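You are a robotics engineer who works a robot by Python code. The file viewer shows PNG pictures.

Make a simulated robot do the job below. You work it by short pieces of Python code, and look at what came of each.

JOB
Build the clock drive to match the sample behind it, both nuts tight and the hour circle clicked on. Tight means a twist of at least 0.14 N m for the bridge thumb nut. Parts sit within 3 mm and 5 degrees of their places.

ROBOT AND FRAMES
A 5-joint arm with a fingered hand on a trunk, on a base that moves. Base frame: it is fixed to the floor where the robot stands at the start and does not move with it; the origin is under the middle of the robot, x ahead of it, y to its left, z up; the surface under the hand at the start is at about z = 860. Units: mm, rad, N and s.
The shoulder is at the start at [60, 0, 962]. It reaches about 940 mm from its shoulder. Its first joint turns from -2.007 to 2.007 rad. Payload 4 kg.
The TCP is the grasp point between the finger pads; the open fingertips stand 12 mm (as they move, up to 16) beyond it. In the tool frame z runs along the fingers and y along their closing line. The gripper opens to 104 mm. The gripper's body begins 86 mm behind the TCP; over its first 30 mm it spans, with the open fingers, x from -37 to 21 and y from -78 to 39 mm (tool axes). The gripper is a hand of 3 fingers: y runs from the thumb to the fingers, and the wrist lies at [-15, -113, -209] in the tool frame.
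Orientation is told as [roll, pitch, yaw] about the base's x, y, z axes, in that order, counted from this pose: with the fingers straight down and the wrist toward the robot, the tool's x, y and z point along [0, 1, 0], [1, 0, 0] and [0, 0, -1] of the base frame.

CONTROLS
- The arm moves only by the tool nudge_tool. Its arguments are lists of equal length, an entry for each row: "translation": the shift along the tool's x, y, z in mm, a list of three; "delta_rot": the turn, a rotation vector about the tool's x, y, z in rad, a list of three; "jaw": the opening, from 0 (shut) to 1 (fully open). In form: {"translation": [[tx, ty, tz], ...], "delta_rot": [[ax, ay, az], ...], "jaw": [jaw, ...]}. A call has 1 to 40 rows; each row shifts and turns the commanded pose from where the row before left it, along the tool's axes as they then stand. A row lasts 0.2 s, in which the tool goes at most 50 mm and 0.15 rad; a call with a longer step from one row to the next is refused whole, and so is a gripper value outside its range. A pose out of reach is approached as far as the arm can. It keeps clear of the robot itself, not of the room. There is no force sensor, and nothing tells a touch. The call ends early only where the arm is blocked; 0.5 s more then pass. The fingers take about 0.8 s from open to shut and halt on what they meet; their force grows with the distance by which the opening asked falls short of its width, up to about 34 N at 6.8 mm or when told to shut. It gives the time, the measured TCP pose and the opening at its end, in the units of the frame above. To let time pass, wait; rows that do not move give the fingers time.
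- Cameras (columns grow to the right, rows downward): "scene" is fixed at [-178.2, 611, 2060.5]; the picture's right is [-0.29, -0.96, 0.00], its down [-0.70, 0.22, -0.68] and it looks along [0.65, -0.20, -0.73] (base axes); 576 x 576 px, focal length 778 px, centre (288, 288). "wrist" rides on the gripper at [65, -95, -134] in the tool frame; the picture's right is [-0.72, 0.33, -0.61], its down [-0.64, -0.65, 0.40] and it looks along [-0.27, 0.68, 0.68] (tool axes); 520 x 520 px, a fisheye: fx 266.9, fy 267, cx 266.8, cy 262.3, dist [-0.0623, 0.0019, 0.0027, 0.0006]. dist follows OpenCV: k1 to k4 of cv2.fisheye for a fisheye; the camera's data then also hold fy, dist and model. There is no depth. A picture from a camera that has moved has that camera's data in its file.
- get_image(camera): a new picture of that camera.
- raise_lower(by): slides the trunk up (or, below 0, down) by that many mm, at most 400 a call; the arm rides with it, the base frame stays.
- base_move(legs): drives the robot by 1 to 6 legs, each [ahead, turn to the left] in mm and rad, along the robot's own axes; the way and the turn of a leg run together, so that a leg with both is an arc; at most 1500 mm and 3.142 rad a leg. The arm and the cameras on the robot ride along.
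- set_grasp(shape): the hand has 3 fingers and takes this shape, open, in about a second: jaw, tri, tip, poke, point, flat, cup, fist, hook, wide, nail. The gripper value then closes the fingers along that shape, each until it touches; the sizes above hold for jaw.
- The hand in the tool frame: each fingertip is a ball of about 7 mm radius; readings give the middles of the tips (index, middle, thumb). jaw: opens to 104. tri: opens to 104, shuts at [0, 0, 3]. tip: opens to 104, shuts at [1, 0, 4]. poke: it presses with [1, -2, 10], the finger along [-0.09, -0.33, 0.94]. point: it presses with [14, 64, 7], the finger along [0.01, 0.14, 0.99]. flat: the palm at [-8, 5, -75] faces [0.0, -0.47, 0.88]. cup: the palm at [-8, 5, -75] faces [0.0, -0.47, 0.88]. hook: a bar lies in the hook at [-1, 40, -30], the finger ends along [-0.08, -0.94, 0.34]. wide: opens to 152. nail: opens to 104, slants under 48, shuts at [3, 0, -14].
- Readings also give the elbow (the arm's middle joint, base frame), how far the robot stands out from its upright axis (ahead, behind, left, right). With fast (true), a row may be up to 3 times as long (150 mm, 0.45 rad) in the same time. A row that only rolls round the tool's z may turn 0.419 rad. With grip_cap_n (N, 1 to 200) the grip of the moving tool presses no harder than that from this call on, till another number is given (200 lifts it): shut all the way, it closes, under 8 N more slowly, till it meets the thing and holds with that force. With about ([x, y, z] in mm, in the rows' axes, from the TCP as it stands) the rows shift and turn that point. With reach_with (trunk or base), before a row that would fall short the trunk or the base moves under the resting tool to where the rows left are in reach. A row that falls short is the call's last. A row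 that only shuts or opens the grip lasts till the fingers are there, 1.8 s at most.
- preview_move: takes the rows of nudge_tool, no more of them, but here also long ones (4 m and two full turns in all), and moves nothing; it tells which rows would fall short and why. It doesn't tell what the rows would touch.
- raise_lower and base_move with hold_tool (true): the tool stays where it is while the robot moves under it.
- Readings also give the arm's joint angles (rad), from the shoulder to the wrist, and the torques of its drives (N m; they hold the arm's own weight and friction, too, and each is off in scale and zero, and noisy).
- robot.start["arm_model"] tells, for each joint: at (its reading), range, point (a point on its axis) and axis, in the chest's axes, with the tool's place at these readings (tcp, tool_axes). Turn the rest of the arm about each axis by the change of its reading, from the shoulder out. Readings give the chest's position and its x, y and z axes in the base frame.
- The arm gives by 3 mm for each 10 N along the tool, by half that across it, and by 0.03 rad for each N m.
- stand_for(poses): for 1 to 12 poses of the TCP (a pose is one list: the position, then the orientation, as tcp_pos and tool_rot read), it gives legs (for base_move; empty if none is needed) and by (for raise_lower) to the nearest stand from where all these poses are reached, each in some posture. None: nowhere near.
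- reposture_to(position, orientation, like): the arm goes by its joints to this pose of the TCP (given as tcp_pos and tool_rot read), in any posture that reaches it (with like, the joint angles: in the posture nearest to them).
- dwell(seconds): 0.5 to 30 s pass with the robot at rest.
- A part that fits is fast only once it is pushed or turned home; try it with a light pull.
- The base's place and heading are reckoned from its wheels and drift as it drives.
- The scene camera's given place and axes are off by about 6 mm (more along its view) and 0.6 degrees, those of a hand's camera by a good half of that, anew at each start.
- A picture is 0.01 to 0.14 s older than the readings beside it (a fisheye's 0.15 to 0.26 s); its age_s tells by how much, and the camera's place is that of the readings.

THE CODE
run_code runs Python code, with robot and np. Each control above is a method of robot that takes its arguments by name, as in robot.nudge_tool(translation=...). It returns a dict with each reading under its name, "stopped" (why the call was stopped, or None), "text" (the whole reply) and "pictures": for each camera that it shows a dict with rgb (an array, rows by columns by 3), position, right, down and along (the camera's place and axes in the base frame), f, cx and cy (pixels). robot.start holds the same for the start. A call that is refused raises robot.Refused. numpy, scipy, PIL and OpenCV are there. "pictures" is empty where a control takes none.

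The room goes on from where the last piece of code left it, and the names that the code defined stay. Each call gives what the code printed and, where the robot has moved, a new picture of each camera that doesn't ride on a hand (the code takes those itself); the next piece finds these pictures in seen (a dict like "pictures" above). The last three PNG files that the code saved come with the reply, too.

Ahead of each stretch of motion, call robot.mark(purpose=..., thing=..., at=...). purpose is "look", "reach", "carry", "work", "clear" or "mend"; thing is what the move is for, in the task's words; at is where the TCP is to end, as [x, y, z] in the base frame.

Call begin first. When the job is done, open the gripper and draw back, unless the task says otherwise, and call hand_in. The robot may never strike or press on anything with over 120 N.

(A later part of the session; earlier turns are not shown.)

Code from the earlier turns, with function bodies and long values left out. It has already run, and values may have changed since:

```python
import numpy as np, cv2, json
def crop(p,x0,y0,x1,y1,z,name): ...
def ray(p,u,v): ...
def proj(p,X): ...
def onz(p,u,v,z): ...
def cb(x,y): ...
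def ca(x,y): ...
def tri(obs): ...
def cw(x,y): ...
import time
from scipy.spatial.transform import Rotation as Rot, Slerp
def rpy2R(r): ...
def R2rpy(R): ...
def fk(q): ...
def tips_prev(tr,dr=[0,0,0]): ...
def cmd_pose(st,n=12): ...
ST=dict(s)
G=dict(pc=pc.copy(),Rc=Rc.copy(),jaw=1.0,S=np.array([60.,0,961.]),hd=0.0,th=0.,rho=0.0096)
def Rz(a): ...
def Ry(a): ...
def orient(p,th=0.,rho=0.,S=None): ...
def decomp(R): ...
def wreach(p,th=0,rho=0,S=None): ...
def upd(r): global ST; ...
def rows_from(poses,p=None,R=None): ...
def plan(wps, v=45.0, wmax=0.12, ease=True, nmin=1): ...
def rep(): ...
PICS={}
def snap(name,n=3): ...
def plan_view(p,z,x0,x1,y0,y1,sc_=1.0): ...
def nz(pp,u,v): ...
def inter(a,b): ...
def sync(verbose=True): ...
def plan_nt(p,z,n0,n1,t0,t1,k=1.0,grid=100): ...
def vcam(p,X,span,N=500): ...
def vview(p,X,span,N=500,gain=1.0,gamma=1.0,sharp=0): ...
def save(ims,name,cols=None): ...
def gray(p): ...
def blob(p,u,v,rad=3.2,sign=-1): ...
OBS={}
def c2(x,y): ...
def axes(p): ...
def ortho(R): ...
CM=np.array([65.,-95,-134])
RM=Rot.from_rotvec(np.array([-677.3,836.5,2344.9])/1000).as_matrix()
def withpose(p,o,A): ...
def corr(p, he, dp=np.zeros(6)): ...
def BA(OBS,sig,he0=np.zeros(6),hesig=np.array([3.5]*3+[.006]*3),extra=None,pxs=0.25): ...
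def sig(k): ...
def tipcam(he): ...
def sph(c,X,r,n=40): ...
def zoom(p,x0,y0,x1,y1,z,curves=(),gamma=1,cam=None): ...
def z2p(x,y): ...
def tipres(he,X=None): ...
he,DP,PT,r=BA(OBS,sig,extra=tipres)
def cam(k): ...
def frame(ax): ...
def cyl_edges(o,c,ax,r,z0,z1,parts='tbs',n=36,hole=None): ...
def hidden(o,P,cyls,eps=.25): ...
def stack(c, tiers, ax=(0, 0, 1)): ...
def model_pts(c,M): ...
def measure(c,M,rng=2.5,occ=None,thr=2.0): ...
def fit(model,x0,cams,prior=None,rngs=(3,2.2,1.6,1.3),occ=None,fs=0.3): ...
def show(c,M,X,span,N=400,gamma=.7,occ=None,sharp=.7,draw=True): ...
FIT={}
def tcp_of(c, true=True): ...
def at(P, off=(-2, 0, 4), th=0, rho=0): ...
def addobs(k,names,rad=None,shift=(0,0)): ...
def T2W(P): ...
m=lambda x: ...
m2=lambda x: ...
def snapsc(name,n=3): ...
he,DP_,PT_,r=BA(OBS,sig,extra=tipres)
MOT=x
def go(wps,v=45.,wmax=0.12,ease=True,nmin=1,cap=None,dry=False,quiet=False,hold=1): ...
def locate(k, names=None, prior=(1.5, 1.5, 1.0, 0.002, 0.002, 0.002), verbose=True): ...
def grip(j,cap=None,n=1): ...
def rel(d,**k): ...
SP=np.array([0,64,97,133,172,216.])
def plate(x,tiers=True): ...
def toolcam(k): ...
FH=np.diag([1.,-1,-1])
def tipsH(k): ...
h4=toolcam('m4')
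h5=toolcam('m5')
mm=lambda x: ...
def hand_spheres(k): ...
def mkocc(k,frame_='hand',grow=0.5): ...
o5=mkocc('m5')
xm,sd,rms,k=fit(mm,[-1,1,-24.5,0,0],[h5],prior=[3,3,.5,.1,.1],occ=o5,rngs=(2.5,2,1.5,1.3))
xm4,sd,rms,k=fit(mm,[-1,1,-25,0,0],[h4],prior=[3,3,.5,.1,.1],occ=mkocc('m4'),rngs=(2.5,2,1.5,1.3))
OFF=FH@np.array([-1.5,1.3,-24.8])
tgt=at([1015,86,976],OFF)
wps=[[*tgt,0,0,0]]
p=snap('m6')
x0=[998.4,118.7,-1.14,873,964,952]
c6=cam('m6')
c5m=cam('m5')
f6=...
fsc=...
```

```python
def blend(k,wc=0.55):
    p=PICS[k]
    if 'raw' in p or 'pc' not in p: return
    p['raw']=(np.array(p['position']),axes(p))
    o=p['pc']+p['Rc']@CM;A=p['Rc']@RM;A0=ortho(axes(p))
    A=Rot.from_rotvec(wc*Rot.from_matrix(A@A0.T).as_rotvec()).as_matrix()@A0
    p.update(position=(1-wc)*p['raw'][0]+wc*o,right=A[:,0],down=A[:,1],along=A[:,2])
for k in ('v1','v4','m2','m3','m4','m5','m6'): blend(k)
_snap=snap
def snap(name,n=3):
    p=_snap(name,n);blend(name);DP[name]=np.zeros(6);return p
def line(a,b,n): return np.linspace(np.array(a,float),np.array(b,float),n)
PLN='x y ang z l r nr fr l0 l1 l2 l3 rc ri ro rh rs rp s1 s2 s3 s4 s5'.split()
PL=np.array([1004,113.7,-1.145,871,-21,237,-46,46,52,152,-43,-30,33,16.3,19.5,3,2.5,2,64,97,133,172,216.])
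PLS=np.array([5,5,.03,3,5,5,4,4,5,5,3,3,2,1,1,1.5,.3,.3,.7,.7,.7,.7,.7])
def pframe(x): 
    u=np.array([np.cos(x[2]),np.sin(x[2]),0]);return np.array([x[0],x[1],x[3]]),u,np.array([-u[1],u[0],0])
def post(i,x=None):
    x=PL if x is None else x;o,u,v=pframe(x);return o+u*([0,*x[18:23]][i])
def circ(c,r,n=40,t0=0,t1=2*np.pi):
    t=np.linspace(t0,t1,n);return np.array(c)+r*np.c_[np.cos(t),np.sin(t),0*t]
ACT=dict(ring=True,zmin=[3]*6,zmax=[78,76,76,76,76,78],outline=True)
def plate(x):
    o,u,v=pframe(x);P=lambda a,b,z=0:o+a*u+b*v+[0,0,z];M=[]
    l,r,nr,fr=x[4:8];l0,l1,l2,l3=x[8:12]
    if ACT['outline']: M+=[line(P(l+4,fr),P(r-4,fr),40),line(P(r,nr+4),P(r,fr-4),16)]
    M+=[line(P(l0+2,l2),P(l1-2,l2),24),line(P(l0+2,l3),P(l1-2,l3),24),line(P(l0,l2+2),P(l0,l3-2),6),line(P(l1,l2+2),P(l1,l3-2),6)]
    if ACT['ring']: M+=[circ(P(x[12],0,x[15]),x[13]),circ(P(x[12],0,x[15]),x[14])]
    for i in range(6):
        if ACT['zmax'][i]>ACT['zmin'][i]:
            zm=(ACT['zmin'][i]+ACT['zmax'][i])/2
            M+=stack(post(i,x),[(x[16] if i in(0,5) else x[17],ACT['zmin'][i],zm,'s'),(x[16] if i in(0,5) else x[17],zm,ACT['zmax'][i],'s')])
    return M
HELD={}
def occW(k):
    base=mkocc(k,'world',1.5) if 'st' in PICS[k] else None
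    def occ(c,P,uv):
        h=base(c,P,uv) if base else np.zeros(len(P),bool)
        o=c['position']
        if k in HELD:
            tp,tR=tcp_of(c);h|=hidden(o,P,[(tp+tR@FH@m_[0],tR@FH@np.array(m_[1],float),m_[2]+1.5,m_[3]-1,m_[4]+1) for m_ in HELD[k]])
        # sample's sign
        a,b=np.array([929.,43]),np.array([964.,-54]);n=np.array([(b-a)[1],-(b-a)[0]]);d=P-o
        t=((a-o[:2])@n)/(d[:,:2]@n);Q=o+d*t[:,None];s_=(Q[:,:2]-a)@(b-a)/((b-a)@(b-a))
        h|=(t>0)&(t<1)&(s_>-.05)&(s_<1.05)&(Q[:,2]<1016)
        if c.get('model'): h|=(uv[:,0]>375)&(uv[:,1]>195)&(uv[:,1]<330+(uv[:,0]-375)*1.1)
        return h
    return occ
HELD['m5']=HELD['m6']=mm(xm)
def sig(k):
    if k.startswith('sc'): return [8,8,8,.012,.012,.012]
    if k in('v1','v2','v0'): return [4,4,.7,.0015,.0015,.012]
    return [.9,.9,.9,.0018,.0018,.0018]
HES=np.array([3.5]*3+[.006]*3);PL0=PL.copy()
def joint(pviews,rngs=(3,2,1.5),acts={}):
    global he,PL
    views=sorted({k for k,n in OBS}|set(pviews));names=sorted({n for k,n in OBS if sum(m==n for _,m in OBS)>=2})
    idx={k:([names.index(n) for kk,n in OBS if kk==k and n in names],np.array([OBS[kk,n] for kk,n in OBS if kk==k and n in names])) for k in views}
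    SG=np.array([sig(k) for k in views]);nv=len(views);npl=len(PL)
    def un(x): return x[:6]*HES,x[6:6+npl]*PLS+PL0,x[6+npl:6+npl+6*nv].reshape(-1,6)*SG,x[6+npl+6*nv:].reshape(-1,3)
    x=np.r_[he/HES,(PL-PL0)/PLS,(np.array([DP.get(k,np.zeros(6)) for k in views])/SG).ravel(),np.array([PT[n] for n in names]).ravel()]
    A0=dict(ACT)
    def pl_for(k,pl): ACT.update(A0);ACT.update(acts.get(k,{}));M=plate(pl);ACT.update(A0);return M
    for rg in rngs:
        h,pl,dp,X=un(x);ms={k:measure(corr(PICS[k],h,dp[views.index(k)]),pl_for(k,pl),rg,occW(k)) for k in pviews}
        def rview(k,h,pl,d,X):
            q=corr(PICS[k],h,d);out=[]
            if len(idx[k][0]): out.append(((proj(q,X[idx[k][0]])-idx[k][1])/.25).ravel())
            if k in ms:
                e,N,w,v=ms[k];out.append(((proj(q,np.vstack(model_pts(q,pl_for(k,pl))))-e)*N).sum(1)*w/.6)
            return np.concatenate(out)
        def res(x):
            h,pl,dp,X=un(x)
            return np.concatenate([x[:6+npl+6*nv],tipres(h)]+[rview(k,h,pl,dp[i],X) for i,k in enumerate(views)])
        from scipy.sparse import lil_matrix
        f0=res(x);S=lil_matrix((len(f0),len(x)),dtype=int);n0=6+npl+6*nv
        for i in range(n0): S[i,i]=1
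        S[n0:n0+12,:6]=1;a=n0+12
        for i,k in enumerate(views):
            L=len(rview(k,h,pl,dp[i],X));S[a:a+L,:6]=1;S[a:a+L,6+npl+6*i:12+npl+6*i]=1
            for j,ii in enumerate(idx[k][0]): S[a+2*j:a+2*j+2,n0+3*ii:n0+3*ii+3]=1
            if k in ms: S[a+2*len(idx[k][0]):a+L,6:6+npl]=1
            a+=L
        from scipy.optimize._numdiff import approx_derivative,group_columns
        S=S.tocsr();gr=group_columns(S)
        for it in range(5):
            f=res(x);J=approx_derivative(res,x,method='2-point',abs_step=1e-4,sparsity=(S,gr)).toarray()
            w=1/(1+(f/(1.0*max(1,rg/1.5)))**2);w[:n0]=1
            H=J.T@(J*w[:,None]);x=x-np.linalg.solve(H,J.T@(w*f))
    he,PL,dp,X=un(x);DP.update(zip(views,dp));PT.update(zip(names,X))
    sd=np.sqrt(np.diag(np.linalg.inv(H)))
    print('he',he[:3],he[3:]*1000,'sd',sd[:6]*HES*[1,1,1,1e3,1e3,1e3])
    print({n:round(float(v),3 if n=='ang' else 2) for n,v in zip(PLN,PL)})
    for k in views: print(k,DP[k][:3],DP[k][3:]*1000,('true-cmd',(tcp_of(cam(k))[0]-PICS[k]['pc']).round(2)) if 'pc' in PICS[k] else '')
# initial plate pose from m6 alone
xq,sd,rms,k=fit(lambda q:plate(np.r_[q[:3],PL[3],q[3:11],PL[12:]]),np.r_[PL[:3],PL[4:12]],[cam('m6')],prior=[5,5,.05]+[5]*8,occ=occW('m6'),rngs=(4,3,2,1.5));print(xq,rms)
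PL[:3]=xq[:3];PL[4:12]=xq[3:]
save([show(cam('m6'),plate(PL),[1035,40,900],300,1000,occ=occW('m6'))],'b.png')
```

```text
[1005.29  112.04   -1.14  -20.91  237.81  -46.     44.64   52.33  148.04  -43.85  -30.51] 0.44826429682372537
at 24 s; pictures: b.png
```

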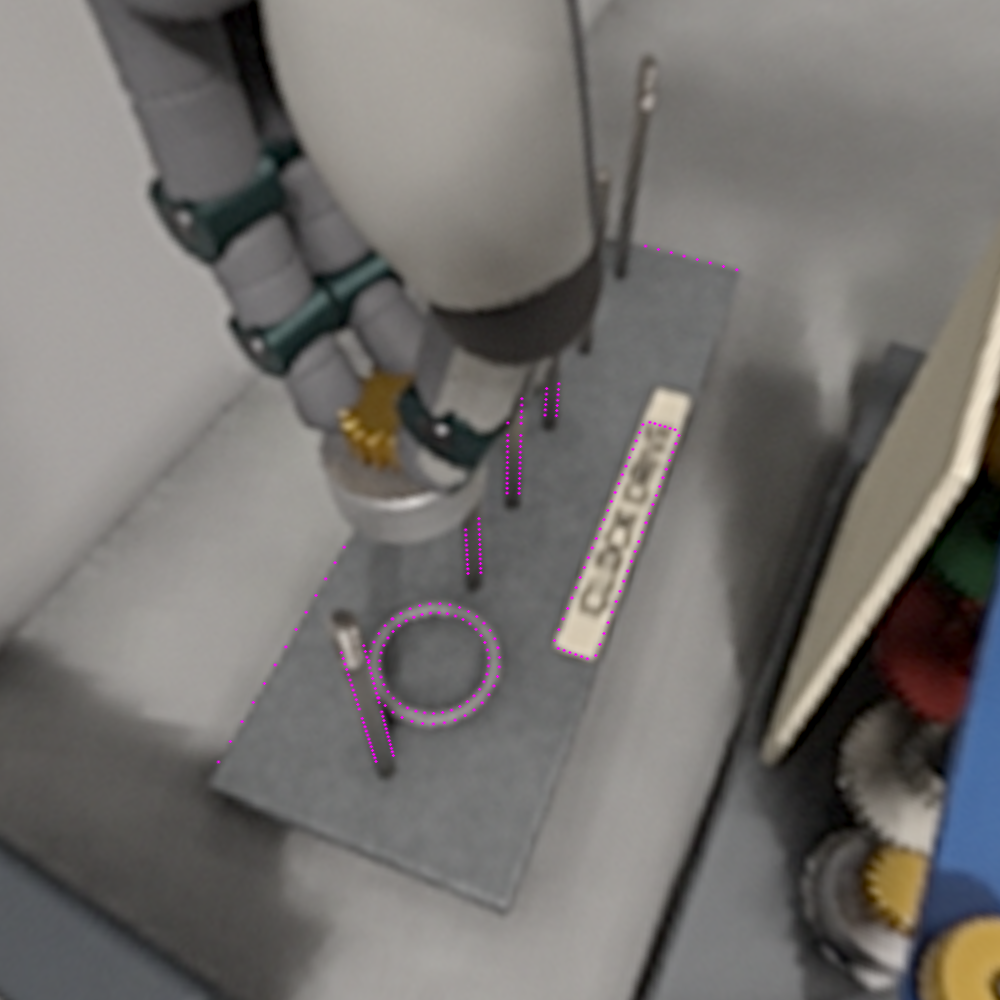

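```python
def hand_spheres(k):
    i,m_,t=[np.array(x) for x in PICS[k]['st']['fingertips']]
    S=[]
    for f in (i,m_):
        S+=[(f,6.5),(f+[0,5,-4],7.),(f+[0,11,-7],8.5),(f+[0,17,-16],9.5),(f+[0,22,-30],9.5),(f*[1,.5,0]+[0,28,-50],10)]
    S+=[(t,7.),(t+[0,-1,-6],8.5),(t+[0,-3,-13],8.),(t+[0,-5,-21],8.),(t+[0,-7,-30],8)]
    S+=[(np.array([2,-27+(t[1]+15)*.25,-50.]),14.),(np.array([2,-22,-64.]),17.),(np.array([2,-18,-80.]),16.),(np.array([0,10,-95.]),26.)]
    return S
PL[9]=162;PL0=PL.copy()
t0=time.time();joint(['m6','v3','v5','sc']);print(time.time()-t0)
save([show(cam(k),plate(PL),[1040,30,900],300,600,occ=occW(k)) for k in ('m6','v3','v5','sc')],'b.png',2)
```

```text
he [-2.5  -0.79 -0.09] [-5.85  2.5  -4.13] sd [0.48 0.49 0.92 1.92 1.94 1.92]
{'x': 1003.03, 'y': 114.44, 'ang': -1.138, 'z': 872.01, 'l': -20.94, 'r': 236.52, 'nr': -45.99, 'fr': 44.09, 'l0': 52.67, 'l1': 164.06, 'l2': -43.84, 'l3': -30.08, 'rc': 33.75, 'ri': 15.89, 'ro': 19.49, 'rh': 3.21, 'rs': 2.67, 'rp': 2.67, 's1': 64.11, 's2': 96.68, 's3': 132.88, 's4': 172.13, 's5': 215.7}
m2 [ 0.26  0.27 -1.12] [ 0.53  0.26 -2.32] ('true-cmd', array([ 0.17, -0.12, -1.98]))
m3 [ 0.09 -0.48 -0.64] [-1.25  0.05  0.64] ('true-cmd', array([-0.14,  0.31, -1.25]))
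m4 [ 0.59 -0.57  0.05] [-0.62 -0.73 -0.44] ('true-cmd', array([ 0.4 , -0.72, -0.22]))
m6 [-0.36  0.66 -1.39] [0.41 1.82 0.67] ('true-cmd', array([-1.9 ,  0.72, -1.79]))
sc [-6.5  -8.85  1.12] [ 3.81 -6.46  2.35] 
v1 [-5.2  -1.36 -0.38] [-0.75  0.78 14.15] ('true-cmd', array([-5.79,  0.51, -1.07]))
v2 [-3.2   3.43  0.17] [ 0.84 -0.02  9.12] ('true-cmd', array([-2.45,  4.58,  0.23]))
v3 [-1.29  0.57  1.48] [-0.18 -1.13  0.44] ('true-cmd', array([-0.9 , -0.22,  0.45]))
v4 [ 0.85 -0.16  2.31] [ 0.88 -1.37 -1.32] ('true-cmd', array([1.1 , 0.32, 3.52]))
v5 [ 0.44 -0.37 -0.47] [ 0.59 -0.36  0.78] ('true-cmd', array([-0.35, -0.05, -1.66]))
13.513879537582397
at 24 s; pictures: b.png
```

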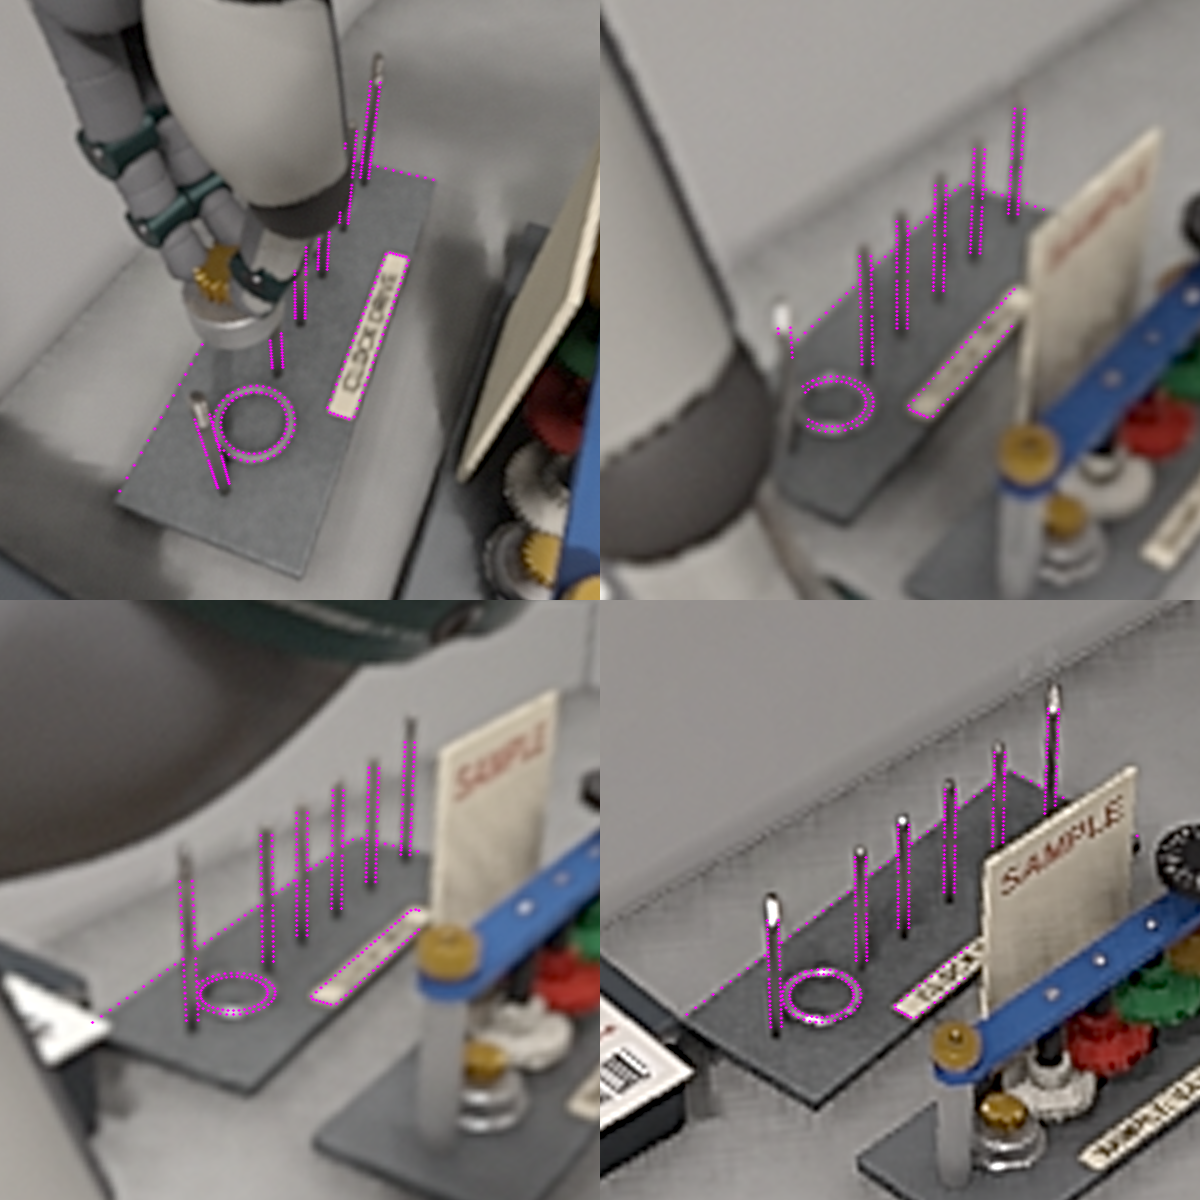

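```python
def ringc(): o,u,v=pframe(PL);return o+u*PL[12]
h6=toolcam('m6')
xm,sd,rms,k=fit(mm,xm,[h6],prior=[3,3,.5,.1,.1],occ=mkocc('m6'),rngs=(2,1.5,1.3));print(xm,sd,rms,k)
OFF=FH@xm[:3]
tgt=at(ringc()+[1,-.3,19],OFF)
go([[*(tgt+[0,0,80]),0,0,0],[*tgt,0,0,0]],v=30)
p=snap('m7');HELD['m7']=mm(xm);print(ST['fingertips'],tcp_of(p,False)[0]-G['pc'])
def locP(k,act={},prior=(1.2,1.2,1.2,.002,.002,.002),rngs=(3,2,1.5,1.3)):
    A0=dict(ACT);ACT.update(act);M=plate(PL);ACT.update(A0)
    d,sd,rms,n=fit(lambda x:M,DP[k],lambda x:[corr(PICS[k],he,x)],prior=np.array(prior)*.5,occ=occW(k),rngs=rngs)
    DP[k]=d;print(k,'dp',d[:3],d[3:]*1e3,'sd',sd[:3],'rms %.2f'%rms,n,'true-cmd',tcp_of(cam(k))[0]-PICS[k]['pc']);return M
M=locP('m7');c=cam('m7');tp,tR=tcp_of(c)
h7=toolcam('m7')
xm,sd,rms,k=fit(mm,xm,[h7],prior=[3,3,.5,.1,.1],occ=mkocc('m7'),rngs=(2,1.5,1.3));print(xm,sd,rms,k)
print('motor foot - ring',tp+tR@FH@xm[:3]-ringc())
save([show(c,M,ringc()+[0,0,20],150,600,occ=occW('m7')),show(h7,mm(xm),[0,0,-20],70,600,occ=mkocc('m7'))],'b.png')
```

```text
[ -0.71   2.12 -24.55  -0.02  -0.08] [0.25 0.4  0.66 0.01 0.02] 0.4156262784387269 57
t 25.4 tcp [1019.7, 85.5, 914.9] err [-0.6  1.2 -0.7] rot err [ 0. -1.  0.] w 6.3 chest z 1135.0 tq [0.46, -25.22, -0.19, -6.81, -0.08, -0.85, -0.03]
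[[6.4, 9.8, 4.9], [-11.2, 7.0, 2.6], [0.2, -13.6, 3.1]] [-0.64  0.87 -0.71]
m7 dp [-0.04  0.51 -1.77] [ 0.56 -0.06 -0.69] sd [0.3  0.22 0.49] rms 0.42 226 true-cmd [-0.71  1.38 -2.51]
[ -1.34   0.57 -28.24  -0.06  -0.12] [0.49 0.58 1.29 0.01 0.03] 0.4212940654806034 51
motor foot - ring [ 1.86  0.54 12.81]
at 25 s; pictures: scene, b.png
```

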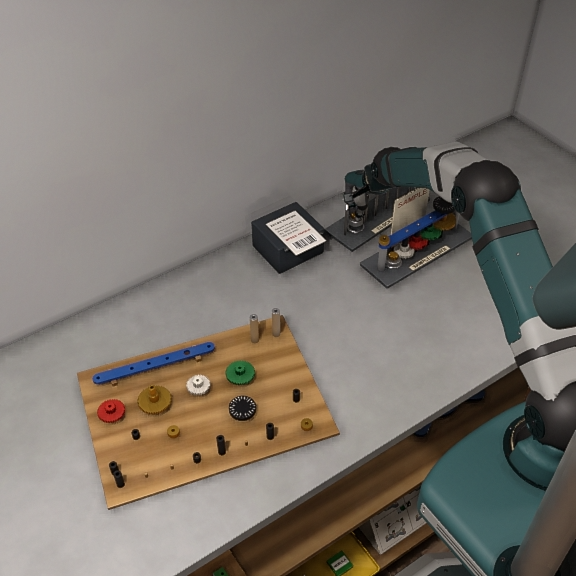

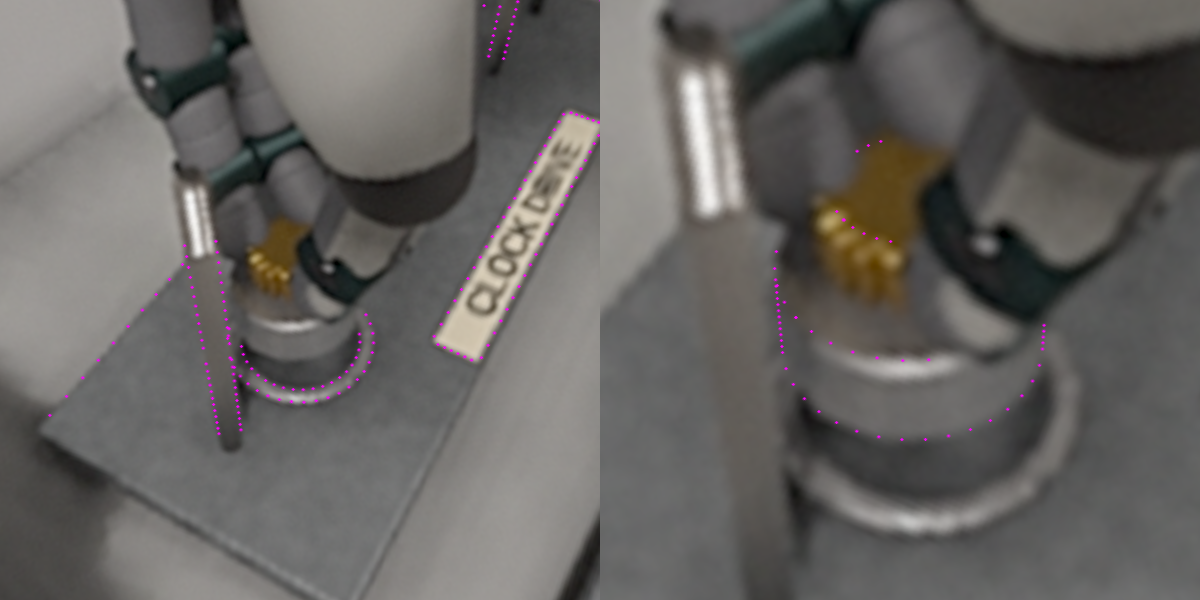

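```python
joint(['m6','m7','v3','v5','sc'],rngs=(2,1.5))
c=cam('m7');tp,tR=tcp_of(c);h7=toolcam('m7')
for kk in ('m4','m5','m6','m7'):
    q,sd,rms,k=fit(lambda q:mm([q[0],q[1],-25.2,q[2],q[3]]),[-1,1.5,0,-.05],[toolcam(kk)],prior=[3,3,.05,.05],occ=mkocc(kk),rngs=(2,1.5,1.3));print(kk,q,sd,rms,k)
xm=np.array([q[0],q[1],-25.2,q[2],q[3]])
print('motor foot - ring',tp+tR@FH@xm[:3]-ringc())
x,sd,rms,k=fit(m,MOT,[cam('m3'),cam('m2'),cam('sc4')],rngs=(2,1.6,1.3),prior=[5,5,.5,1,1,1]);print(x)
print('grasp z',tcp_of(cam('m4'))[0])
CS=[cam(k) for k in('v5','v4','v3','sc','m2')]
for n in ['s2','s3','s4']:
    x,sd,rms,k=fit(lambda x:stack([x[0],x[1],0],[(x[2],x[3],x[4],'Tbs')]),FIT[n],CS,rngs=(2,1.6,1.3));print(n,x)
```

```text
he [-2.63 -0.84 -0.17] [-6.14  3.03 -4.15] sd [0.45 0.44 0.92 1.66 1.76 1.73]
{'x': 1003.0, 'y': 114.25, 'ang': -1.139, 'z': 872.63, 'l': -20.84, 'r': 236.53, 'nr': -46.0, 'fr': 44.04, 'l0': 52.69, 'l1': 164.07, 'l2': -43.67, 'l3': -30.43, 'rc': 33.82, 'ri': 15.99, 'ro': 19.44, 'rh': 2.75, 'rs': 2.73, 'rp': 2.72, 's1': 64.11, 's2': 96.69, 's3': 132.92, 's4': 171.92, 's5': 215.73}
m2 [ 0.36  0.17 -1.13] [ 0.45  0.18 -2.27] ('true-cmd', array([ 0.28, -0.23, -1.99]))
m3 [ 0.14 -0.52 -0.68] [-1.33  0.06  0.57] ('true-cmd', array([-0.09,  0.24, -1.29]))
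m4 [ 0.65 -0.62 -0.01] [-0.72 -0.75 -0.49] ('true-cmd', array([ 0.47, -0.79, -0.28]))
m6 [-0.44  0.53 -1.1 ] [0.08 1.68 0.87] ('true-cmd', array([-1.95,  0.57, -1.46]))
m7 [-0.16  0.37 -0.84] [ 1.1   0.53 -0.4 ] ('true-cmd', array([-0.89,  1.34, -1.67]))
sc [-7.19 -7.91  1.33] [ 3.31 -6.79  1.99] 
v1 [-5.23 -1.42 -0.32] [-0.7   0.7  14.32] ('true-cmd', array([-5.8 ,  0.49, -1.01]))
v2 [-3.19  3.33  0.25] [ 0.97 -0.09  9.22] ('true-cmd', array([-2.42,  4.51,  0.31]))
v3 [-1.34  0.61  1.69] [-0.38 -1.28  0.45] ('true-cmd', array([-0.93, -0.21,  0.68]))
v4 [ 0.91 -0.21  2.38] [ 0.77 -1.47 -1.26] ('true-cmd', array([1.18, 0.25, 3.59]))
v5 [ 0.46 -0.39 -0.35] [ 0.25 -0.62  0.89] ('true-cmd', array([-0.29, -0.1 , -1.51]))
m4 [-0.56  1.5   0.01 -0.05] [0.24 0.35 0.02 0.03] 0.5517777212356813 60
m5 [-1.39  1.78 -0.02 -0.09] [0.2  0.33 0.01 0.02] 0.405340233560345 53
m6 [-0.92  1.99 -0.01 -0.1 ] [0.19 0.29 0.01 0.02] 0.4310233697181702 57
m7 [-0.33  1.73 -0.05 -0.07] [0.26 0.31 0.01 0.03] 0.4860791182152139 57
motor foot - ring [ 0.5   1.75 16.07]
[635.34 382.15  15.53 884.35   8.77 893.92]
grasp z [634.19 382.36 895.42]
s2 [611.18 351.24   6.75 869.29 893.27]
s3 [548.46 419.28   6.58 868.77 904.85]
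s4 [543.35 509.03   6.31 868.73 913.96]
at 25 s; pictures: none, as the robot has not moved
```

```python
p0=G['pc'].copy()
go([[*(p0+[-1.2,-1.1,-7]),0,0,0],[*(p0+[-1.2,-1.1,-15.5]),0,0,0]],v=5)
p=snap('m8');HELD['m8']=mm(xm);print(ST['fingertips'])
M=locP('m8',dict(ring=False));c=cam('m8');tp,tR=tcp_of(c)
Mm=stack(ringc(),[(15.7,0,13.5),(8.8,13.5,24.3,'t')])
save([show(c,M+Mm,ringc()+[0,0,10],70,600,occ=occW('m7')),show(c,[],ringc()+[0,0,10],70,600,draw=False)],'b.png')
```

```text
t 26.4 tcp [1019.5, 85.1, 902.2] err [0.4 1.9 2.1] rot err [ 1. -5. -0.] w 6.3 chest z 1135.7 tq [0.26, -21.29, -0.21, -5.03, -0.11, -0.5, -0.03]
[[5.4, 9.9, 3.6], [-11.2, 7.0, 2.6], [0.2, -15.4, 3.6]]
m8 dp [0.97 0.7  1.68] [ 0.2   0.49 -0.36] sd [0.37 0.17 0.41] rms 0.39 173 true-cmd [0.52 1.39 3.02]
at 26 s; pictures: scene, b.png
```

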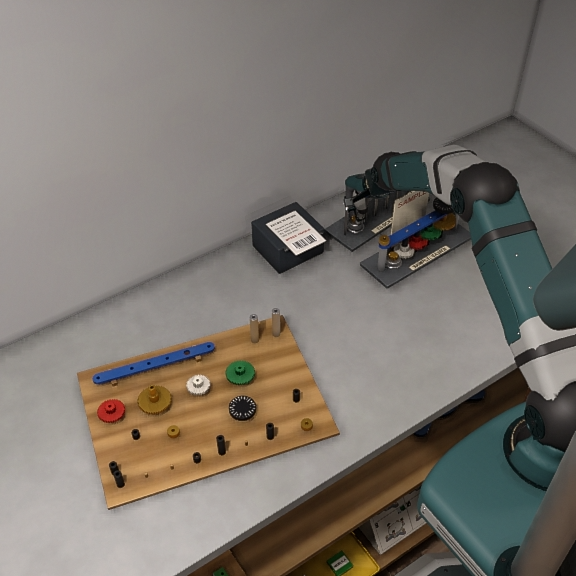

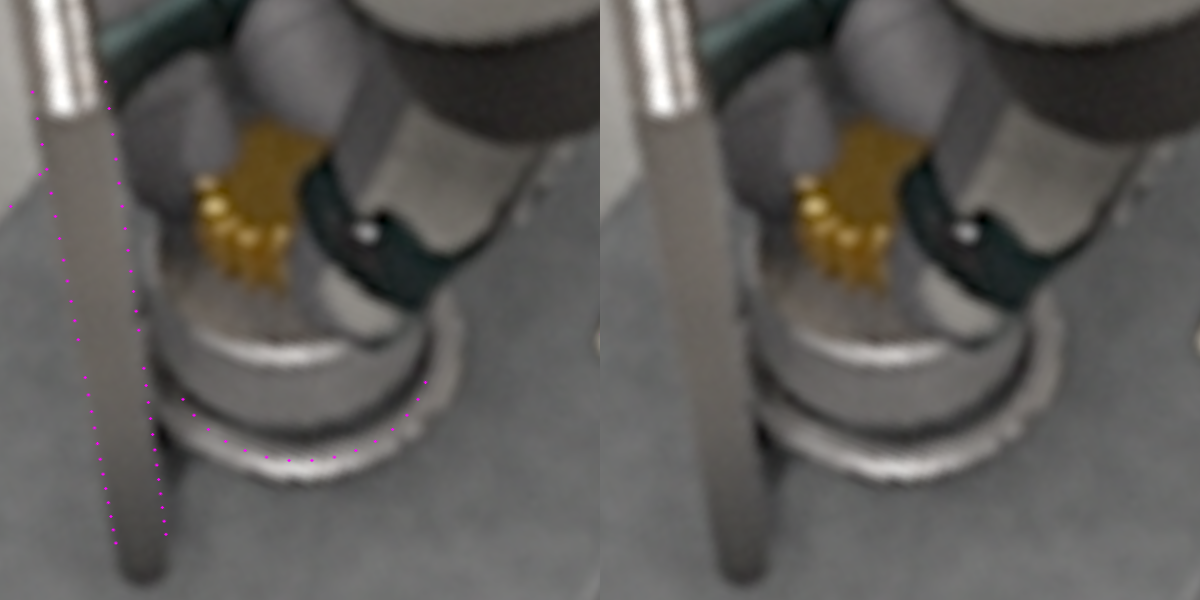

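```python
rc=ringc()
mw=lambda q,z:stack([q[0],q[1],z],[(15.7,0,13.5,'bs')],ax=(q[2],q[3],1))
for z in (2,3,4):
    q,sd,rms,k=fit(lambda q:mw(q,rc[2]+z),[rc[0]+1,rc[1],0,0],[c],prior=[3,3,.03,.03],occ=lambda c,P,uv:mkocc('m8','world')(c,P,uv)|hidden(c['position'],P,[(post(0),(0,0,1),4,0,95)]),rngs=(2,1.5,1.3));print(z,q[:2]-rc[:2],q[2:],sd,rms,k)
print(tp+tR@FH@np.array([-1.3,1.1,-26.4])-rc)
```

```text
2 [-0.15  0.35] [-0.01  0.09] [0.53 0.49 0.06 0.08] 0.5685153965163016 29
3 [-0.09  1.13] [ 0.   -0.08] [0.59 0.68 0.06 0.08] 0.5765620073693903 33
4 [2.09 0.07] [ 0.02 -0.07] [0.4  0.37 0.04 0.04] 0.3344560973129563 30
[ 1.43 -0.3   4.06]
at 26 s; pictures: none, as the robot has not moved
```

```python
p0=G['pc'].copy()
go([[*(p0+[-1.9,0,2]),0,0,0],[*(p0+[-1.9,0,-0.5]),0,0,0]],v=2.5)
p=snap('m9');HELD['m9']=mm(xm);print(ST['fingertips'])
M=locP('m9',dict(ring=False));c=cam('m9');tp,tR=tcp_of(c)
print(tp+tR@FH@np.array([-1.3,1.1,-26.4])-rc)
save([show(c,M+Mm,ringc()+[0,0,10],70,600,occ=occW('m7')),show(c,[],ringc()+[0,0,10],70,600,draw=False)],'b.png')
```

```text
t 27.4 tcp [1019.3, 84.9, 902.1] err [2.1 1.7 2.5] rot err [ 3. -7. -1.] w 6.3 chest z 1135.7 tq [1.64, -19.72, -0.26, -3.72, -0.11, -0.1, -0.17]
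[[6.9, 8.4, 4.2], [-11.5, 5.9, 2.7], [0.2, -15.4, 3.6]]
m9 dp [1.55 0.74 1.71] [ 0.03  0.   -0.82] sd [0.39 0.17 0.4 ] rms 0.39 176 true-cmd [1.88 1.25 3.3 ]
[ 0.93 -0.44  3.83]
at 27 s; pictures: scene, b.png
```

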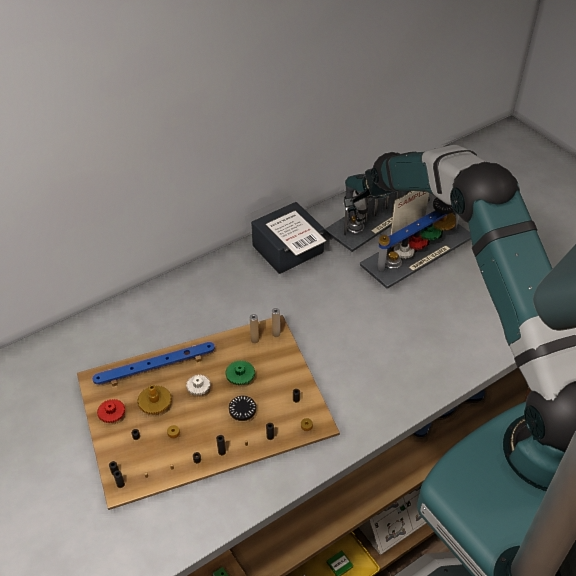

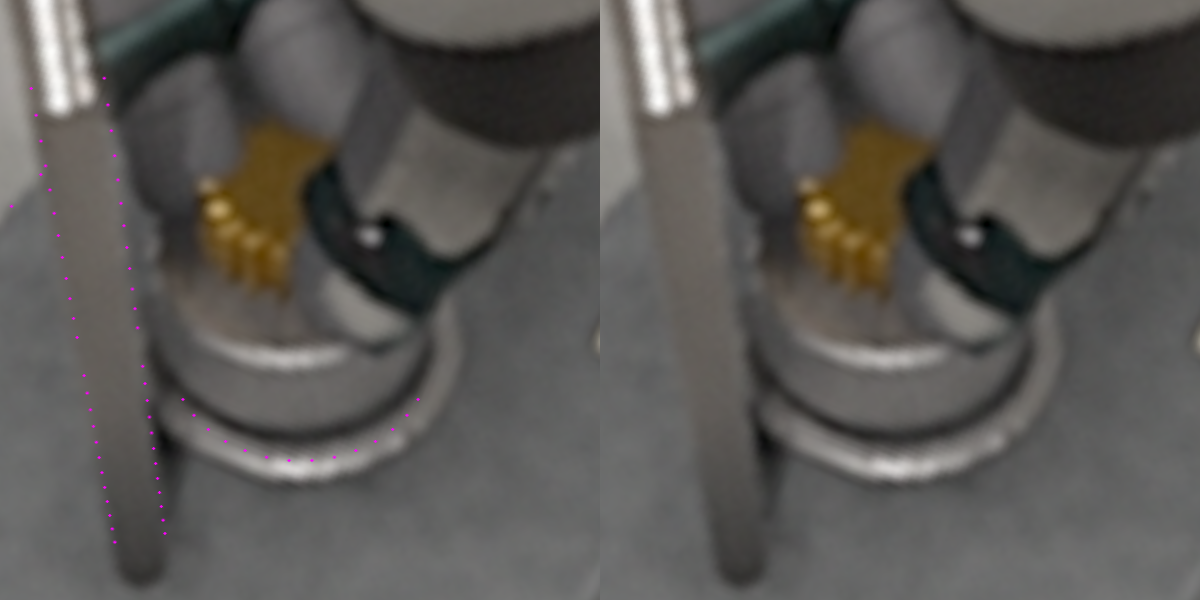

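```python
p0=G['pc'].copy()
go([[*(p0+[-0.8,0.2,3.5]),0,0,0]],v=2.5)
def mcheck(k):
    p=snap(k);HELD[k]=mm(xm);print(ST['fingertips'])
    M=locP(k,dict(ring=False));c=cam(k);tp,tR=tcp_of(c)
    f=tp+tR@FH@np.array([-1.3,1.1,-26.4])-rc;print('foot by hand',f)
    q,sd,rms,n=fit(lambda q:mw([*q,0,0],rc[2]+f[2]),rc[:2]+f[:2],[c],prior=[3,3],occ=lambda c,P,uv:mkocc(k,'world')(c,P,uv)|hidden(c['position'],P,[(post(0),(0,0,1),4,0,95)]),rngs=(2,1.5,1.3));print('by edge',q[:2]-rc[:2],sd,rms)
    save([show(c,M+Mm,ringc()+[0,0,10],70,600,occ=occW('m7')),show(c,[],ringc()+[0,0,10],70,600,draw=False)],'b.png')
mcheck('m10')
```

```text
t 28.3 tcp [1016.8, 83.5, 903.5] err [0.4 0.1 0.4] rot err [-2. -4.  2.] w 5.9 chest z 1135.5 tq [0.84, -24.26, -0.18, -5.94, -0.09, -0.53, -0.07]
[[6.7, 10.0, 3.3], [-10.7, 7.3, 4.2], [-0.6, -14.0, 3.0]]
m10 dp [ 0.72  0.81 -0.39] [ 0.45 -0.87 -0.45] sd [0.5  0.21 0.47] rms 0.39 169 true-cmd [1.   0.68 0.21]
foot by hand [-0.8  -0.78  4.25]
by edge [ 0.3  -1.16] [0.28 0.22] 0.5362069534651989
at 28 s; pictures: scene, b.png
```

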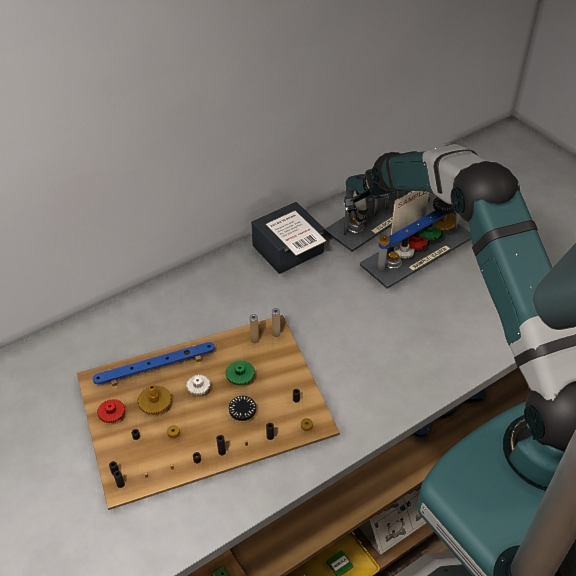

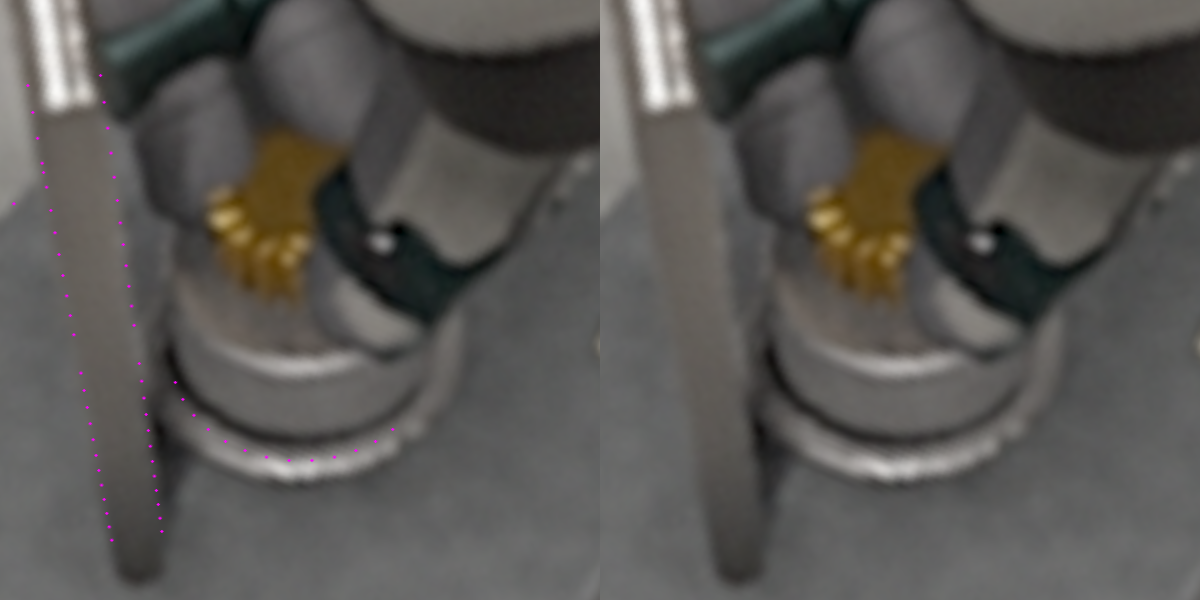

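```python
def raw(pts,jaw=None,cap=None,quiet=False):
    # explicit rows: list of [x,y,z] or [x,y,z,th,rho(,jaw)]
    P=[list(x)+[G['th'],G['rho'],G['jaw'] if jaw is None else jaw][len(x)-3:] for x in pts]
    poses=[(np.array(x[:3],float),orient(np.array(x[:3],float),x[3],x[4])) for x in P];T,D=rows_from(poses)
    kw=dict(grip_cap_n=cap) if cap else {}
    r=upd(robot.nudge_tool(translation=T,delta_rot=D,jaw=[float(x[5]) for x in P],**kw))
    G.update(pc=poses[-1][0].copy(),Rc=poses[-1][1].copy(),th=P[-1][3],rho=P[-1][4],jaw=float(P[-1][5]))
    if r.get('stopped') or 'out of reach' in r['text']: print(r['text']);sync()
    if not quiet: rep()
    return r
p0=G['pc'].copy()+[0.3,0.7,0]
pts=[p0+[0,0,-.5]]+[p0+[1.0*np.cos(t),1.0*np.sin(t),-1.2-1.6*t/6.3] for t in np.linspace(0,2*np.pi,6)[:-1]+1.57]+[p0+[0,0,-3.5]]*2
raw(pts)
mcheck('m11')
```

```text
t 30.0 tcp [1015.4, 84.2, 903.0] err [-1.3  0.1  3.4] rot err [-2. -5.  1.] w 5.9 chest z 1135.0 tq [1.5, -21.39, -0.22, -4.75, -0.1, -0.49, -0.15]
[[6.1, 9.1, 3.9], [-11.1, 7.1, 3.3], [-1.8, -14.6, 2.7]]
m11 dp [ 0.68 -0.06  1.12] [ 0.4  -0.17 -0.53] sd [0.35 0.19 0.38] rms 0.37 170 true-cmd [ 0.76 -0.03  2.83]
foot by hand [-0.75 -0.81  3.37]
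by edge [-0.75 -0.99] [0.24 0.25] 0.5043370092476125
at 30 s; pictures: scene, b.png
```

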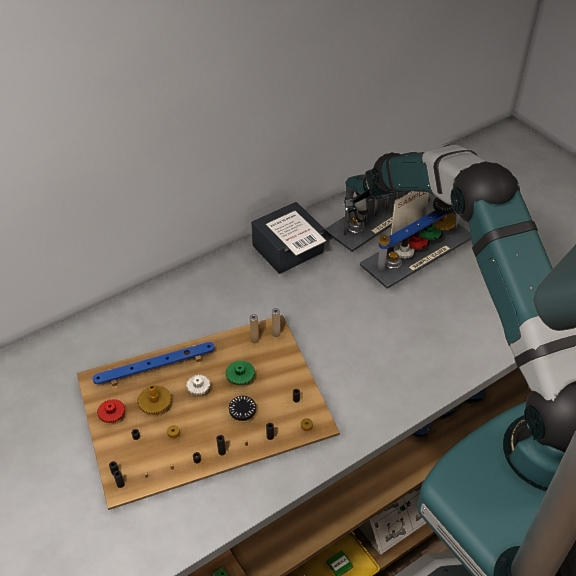

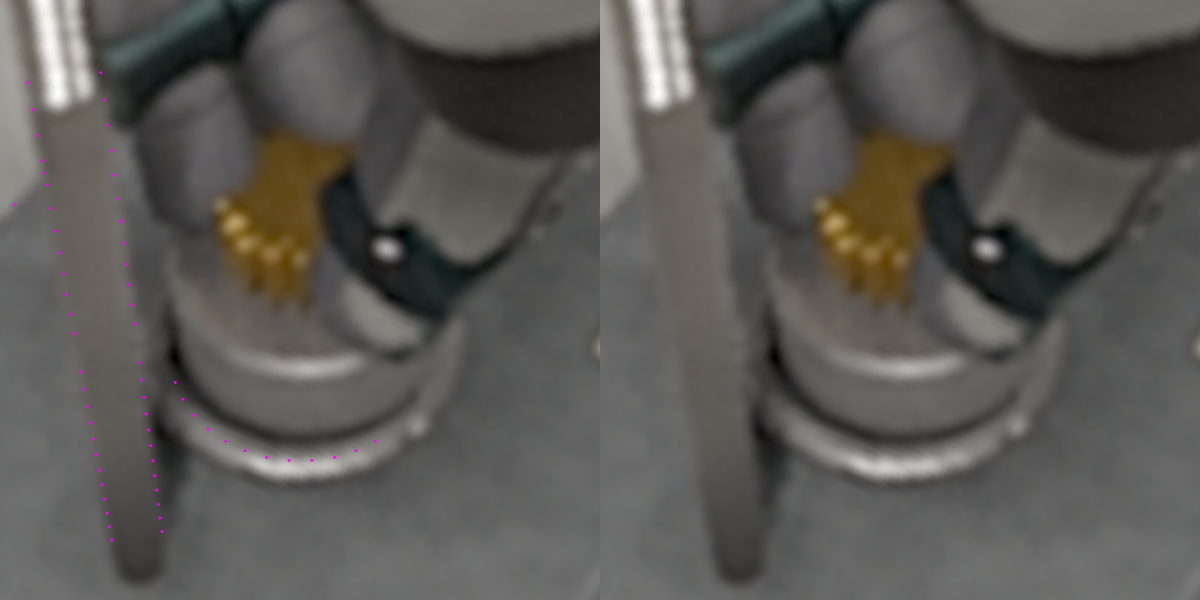

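```python
c5m=cam('m5');c6=cam('m6');cs=cam('sc')
obsS={'snut':[(c6,*c2(323,973)),(cs,*ca(386,528)),(c5m,*c2(625,779))],'sh1':[(c6,*c2(471,971)),(cs,*ca(521,485)),(c5m,*c2(680,807))],'sh2':[(c6,*c2(537,968)),(cs,*ca(589,445)),(c5m,*c2(710,818))],'sh3':[(c6,*c2(597,960)),(cs,*ca(663,404)),(c5m,*c2(738,826))]}
for n,o in obsS.items(): print(n,tri(o))
def sample(x):
    u=np.array([np.cos(x[2]),np.sin(x[2]),0]);o=np.array([x[0],x[1],0]);v=np.array([-u[1],u[0],0]);z=x[3];P=lambda a,b,zz:o+a*u+b*v+[0,0,zz]
    l0,l1,l2,l3=PL[8:12]
    M=[line(P(l0+2,l2,z),P(l1-2,l2,z),24),line(P(l0+2,l3,z),P(l1-2,l3,z),24),line(P(l0,l2+2,z),P(l0,l3-2,z),6),line(P(l1,l2+2,z),P(l1,l3-2,z),6)]
    M+=stack(o,[(8,z+3,x[4]-6,'s'),(11,x[4],x[5],'ts')])
    M+=stack(o+33.8*u,[(15.8,z+3,x[6],'ts'),(8.8,x[6],x[7],'t')])
    for i,(r_,j) in enumerate([(21,8),(24,9),(27,10),(30,11)]): M+=stack(o+SP[i+1]*u,[(r_,x[j]-6,x[j],'t')])
    M+=[line(P(14,-10,x[4]),P(140,-10,x[4]),30),line(P(14,10,x[4]),P(140,10,x[4]),30)]
    return M
xs=np.array([875.5,79.5,-1.222,872,950,962,886,896,892,902,912,922.])
def occS(c,P,uv):
    u=np.array([np.cos(xs[2]),np.sin(xs[2]),0]);o=np.array([xs[0],xs[1],xs[4]-3]);d=P-c['position'];t=(o[2]-c['position'][2])/d[:,2];Q=c['position']+d*t[:,None]-o
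    return (t<.97)&(np.abs(Q@[-u[1],u[0],0])<13)&(Q@u>-12)&(Q@u<228)
SC=[cam(k) for k in('m5','v5','sc','v3')]
xs,sd,rms,k=fit(sample,xs,SC,prior=[3,3,.02]+[3]*9,occ=occS,rngs=(2.5,2,1.5,1.3));print(xs,sd,rms,k)
save([show(q,sample(xs),[895,25,905],200,600,occ=occS) for q in SC],'a.png',2)
```

```text
snut (array([875.95,  78.88, 965.94]), [0.68, 0.56, 1.1])
sh1 (array([897.41,  18.34, 951.68]), [0.4, 1.44, 1.6])
sh2 (array([907.84, -12.08, 952.59]), [0.65, 0.99, 1.32])
sh3 (array([919.99, -45.71, 952.59]), [0.78, 0.91, 1.37])
[875.88  78.06  -1.22 873.59 950.82 963.4  884.85 897.52 890.01 900.05 910.13 925.51] [0.23 0.22 0.   0.37 0.25 0.39 0.38 0.36 0.46 0.39 0.41 0.37] 0.41830272494706544 1241
at 30 s; pictures: a.png
```

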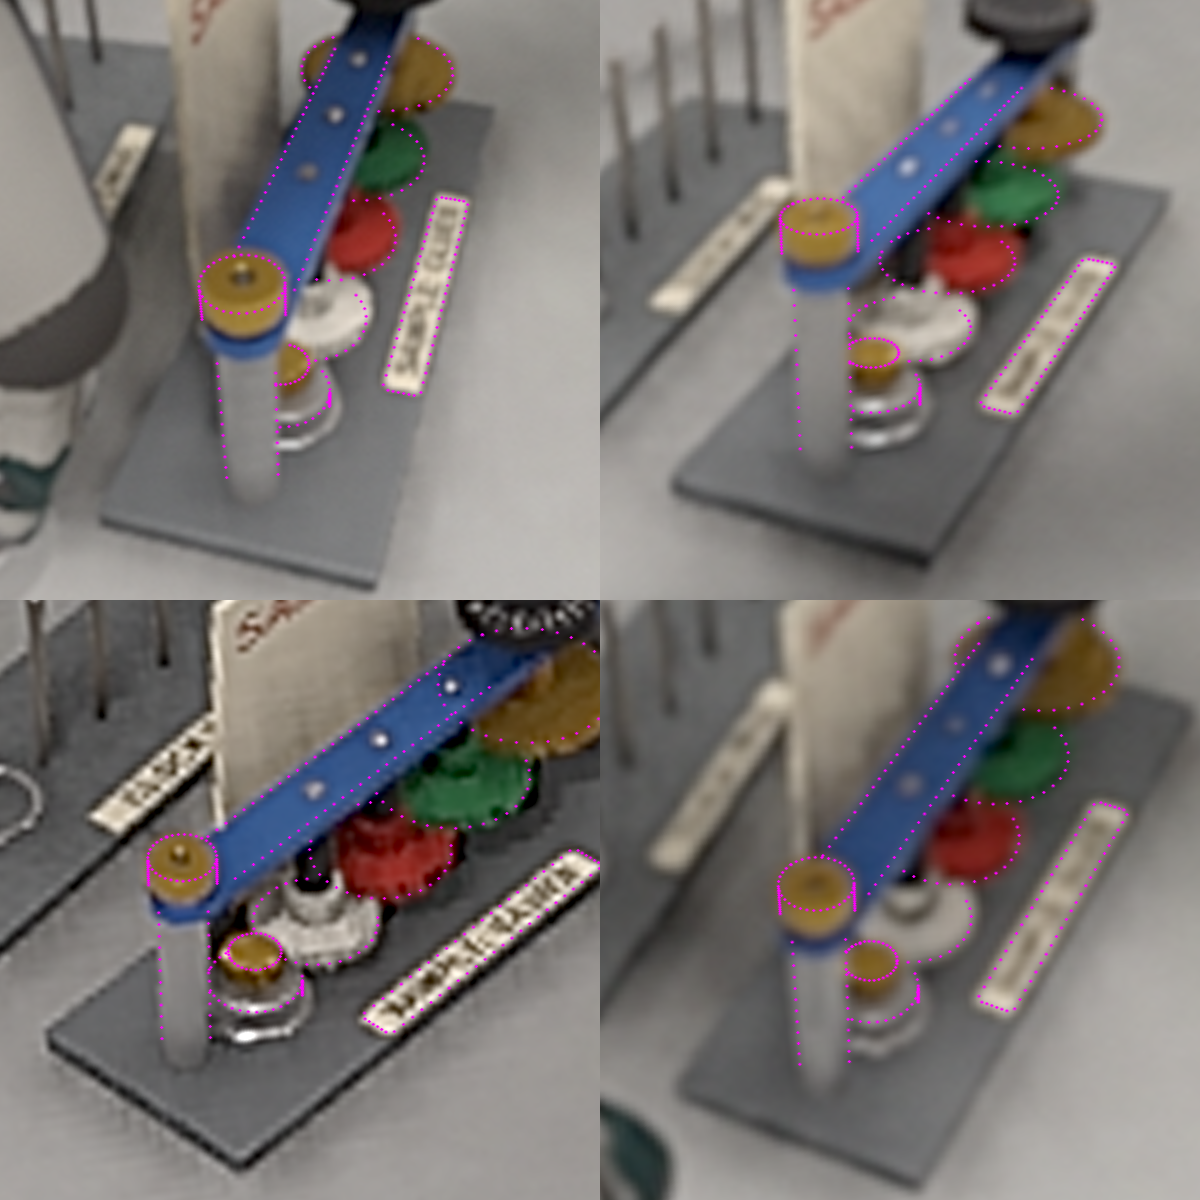

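```python
p0=G['pc'].copy()
raw([p0+[0.2,0.5,3.5],p0+[0.4,1.0,3.5],p0+[0.4,1.0,3.5]])
mcheck('m12')
```

```text
t 30.7 tcp [1016.7, 84.5, 903.3] err [-0.4 -0.6  0.2] rot err [ 0. -4.  0.] w 4.7 chest z 1134.9 tq [0.05, -24.31, -0.29, -5.91, -0.12, -0.71, -0.02]
[[7.0, 9.7, 5.1], [-11.3, 8.1, 3.2], [-0.7, -13.3, 2.4]]
m12 dp [ 0.3  -0.55 -0.27] [ 2.23 -0.68 -0.29] sd [0.38 0.18 0.44] rms 0.39 170 true-cmd [-0.13 -0.77  0.11]
foot by hand [-1.24 -0.51  4.15]
by edge [-1.17 -0.82] [0.19 0.18] 0.44050586896668975
at 31 s; pictures: scene, b.png
```

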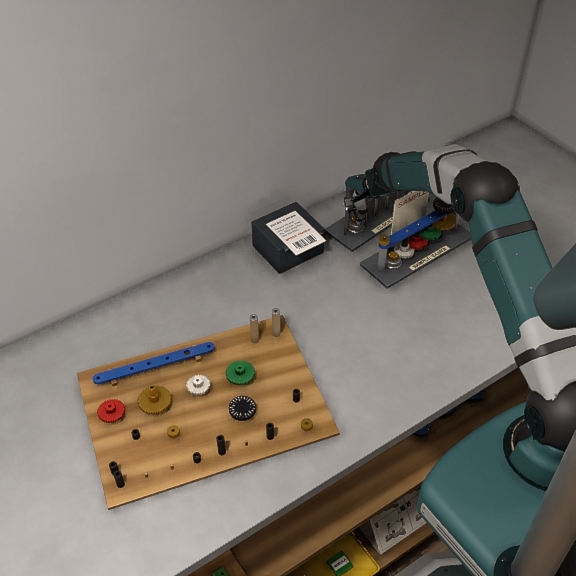

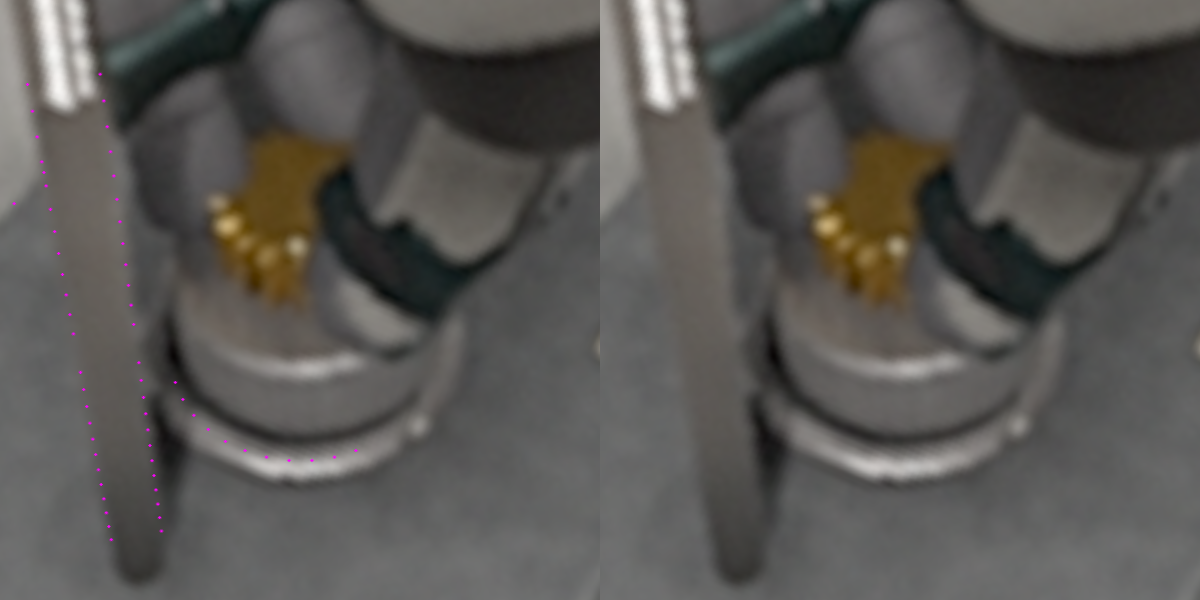

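```python
p0=G['pc'].copy()
raw([p0+[0.9,0.6,0.3],p0+[1.7,0.9,0],p0+[1.7,0.9,-1.5],p0+[1.7,0.9,-3],p0+[1.7,0.9,-4],p0+[1.7,0.9,-4]])
mcheck('m13')
```

```text
t 32.2 tcp [1018.1, 86.2, 900.7] err [-0.7  0.2  1.6] rot err [ 1.  0. -2.] w 5.1 chest z 1134.9 tq [-0.15, -24.86, -0.34, -6.32, -0.08, -1.18, 0.01]
[[4.2, 10.2, 5.4], [-10.6, 6.6, 4.3], [1.0, -14.2, 3.0]]
m13 dp [0.35 0.19 0.31] [ 0.08  0.72 -2.56] sd [0.39 0.15 0.4 ] rms 0.35 175 true-cmd [-0.05  0.07  1.5 ]
foot by hand [0.51 1.19 1.54]
by edge [-0.18  1.04] [0.18 0.18] 0.4345866886242155
at 32 s; pictures: scene, b.png
```

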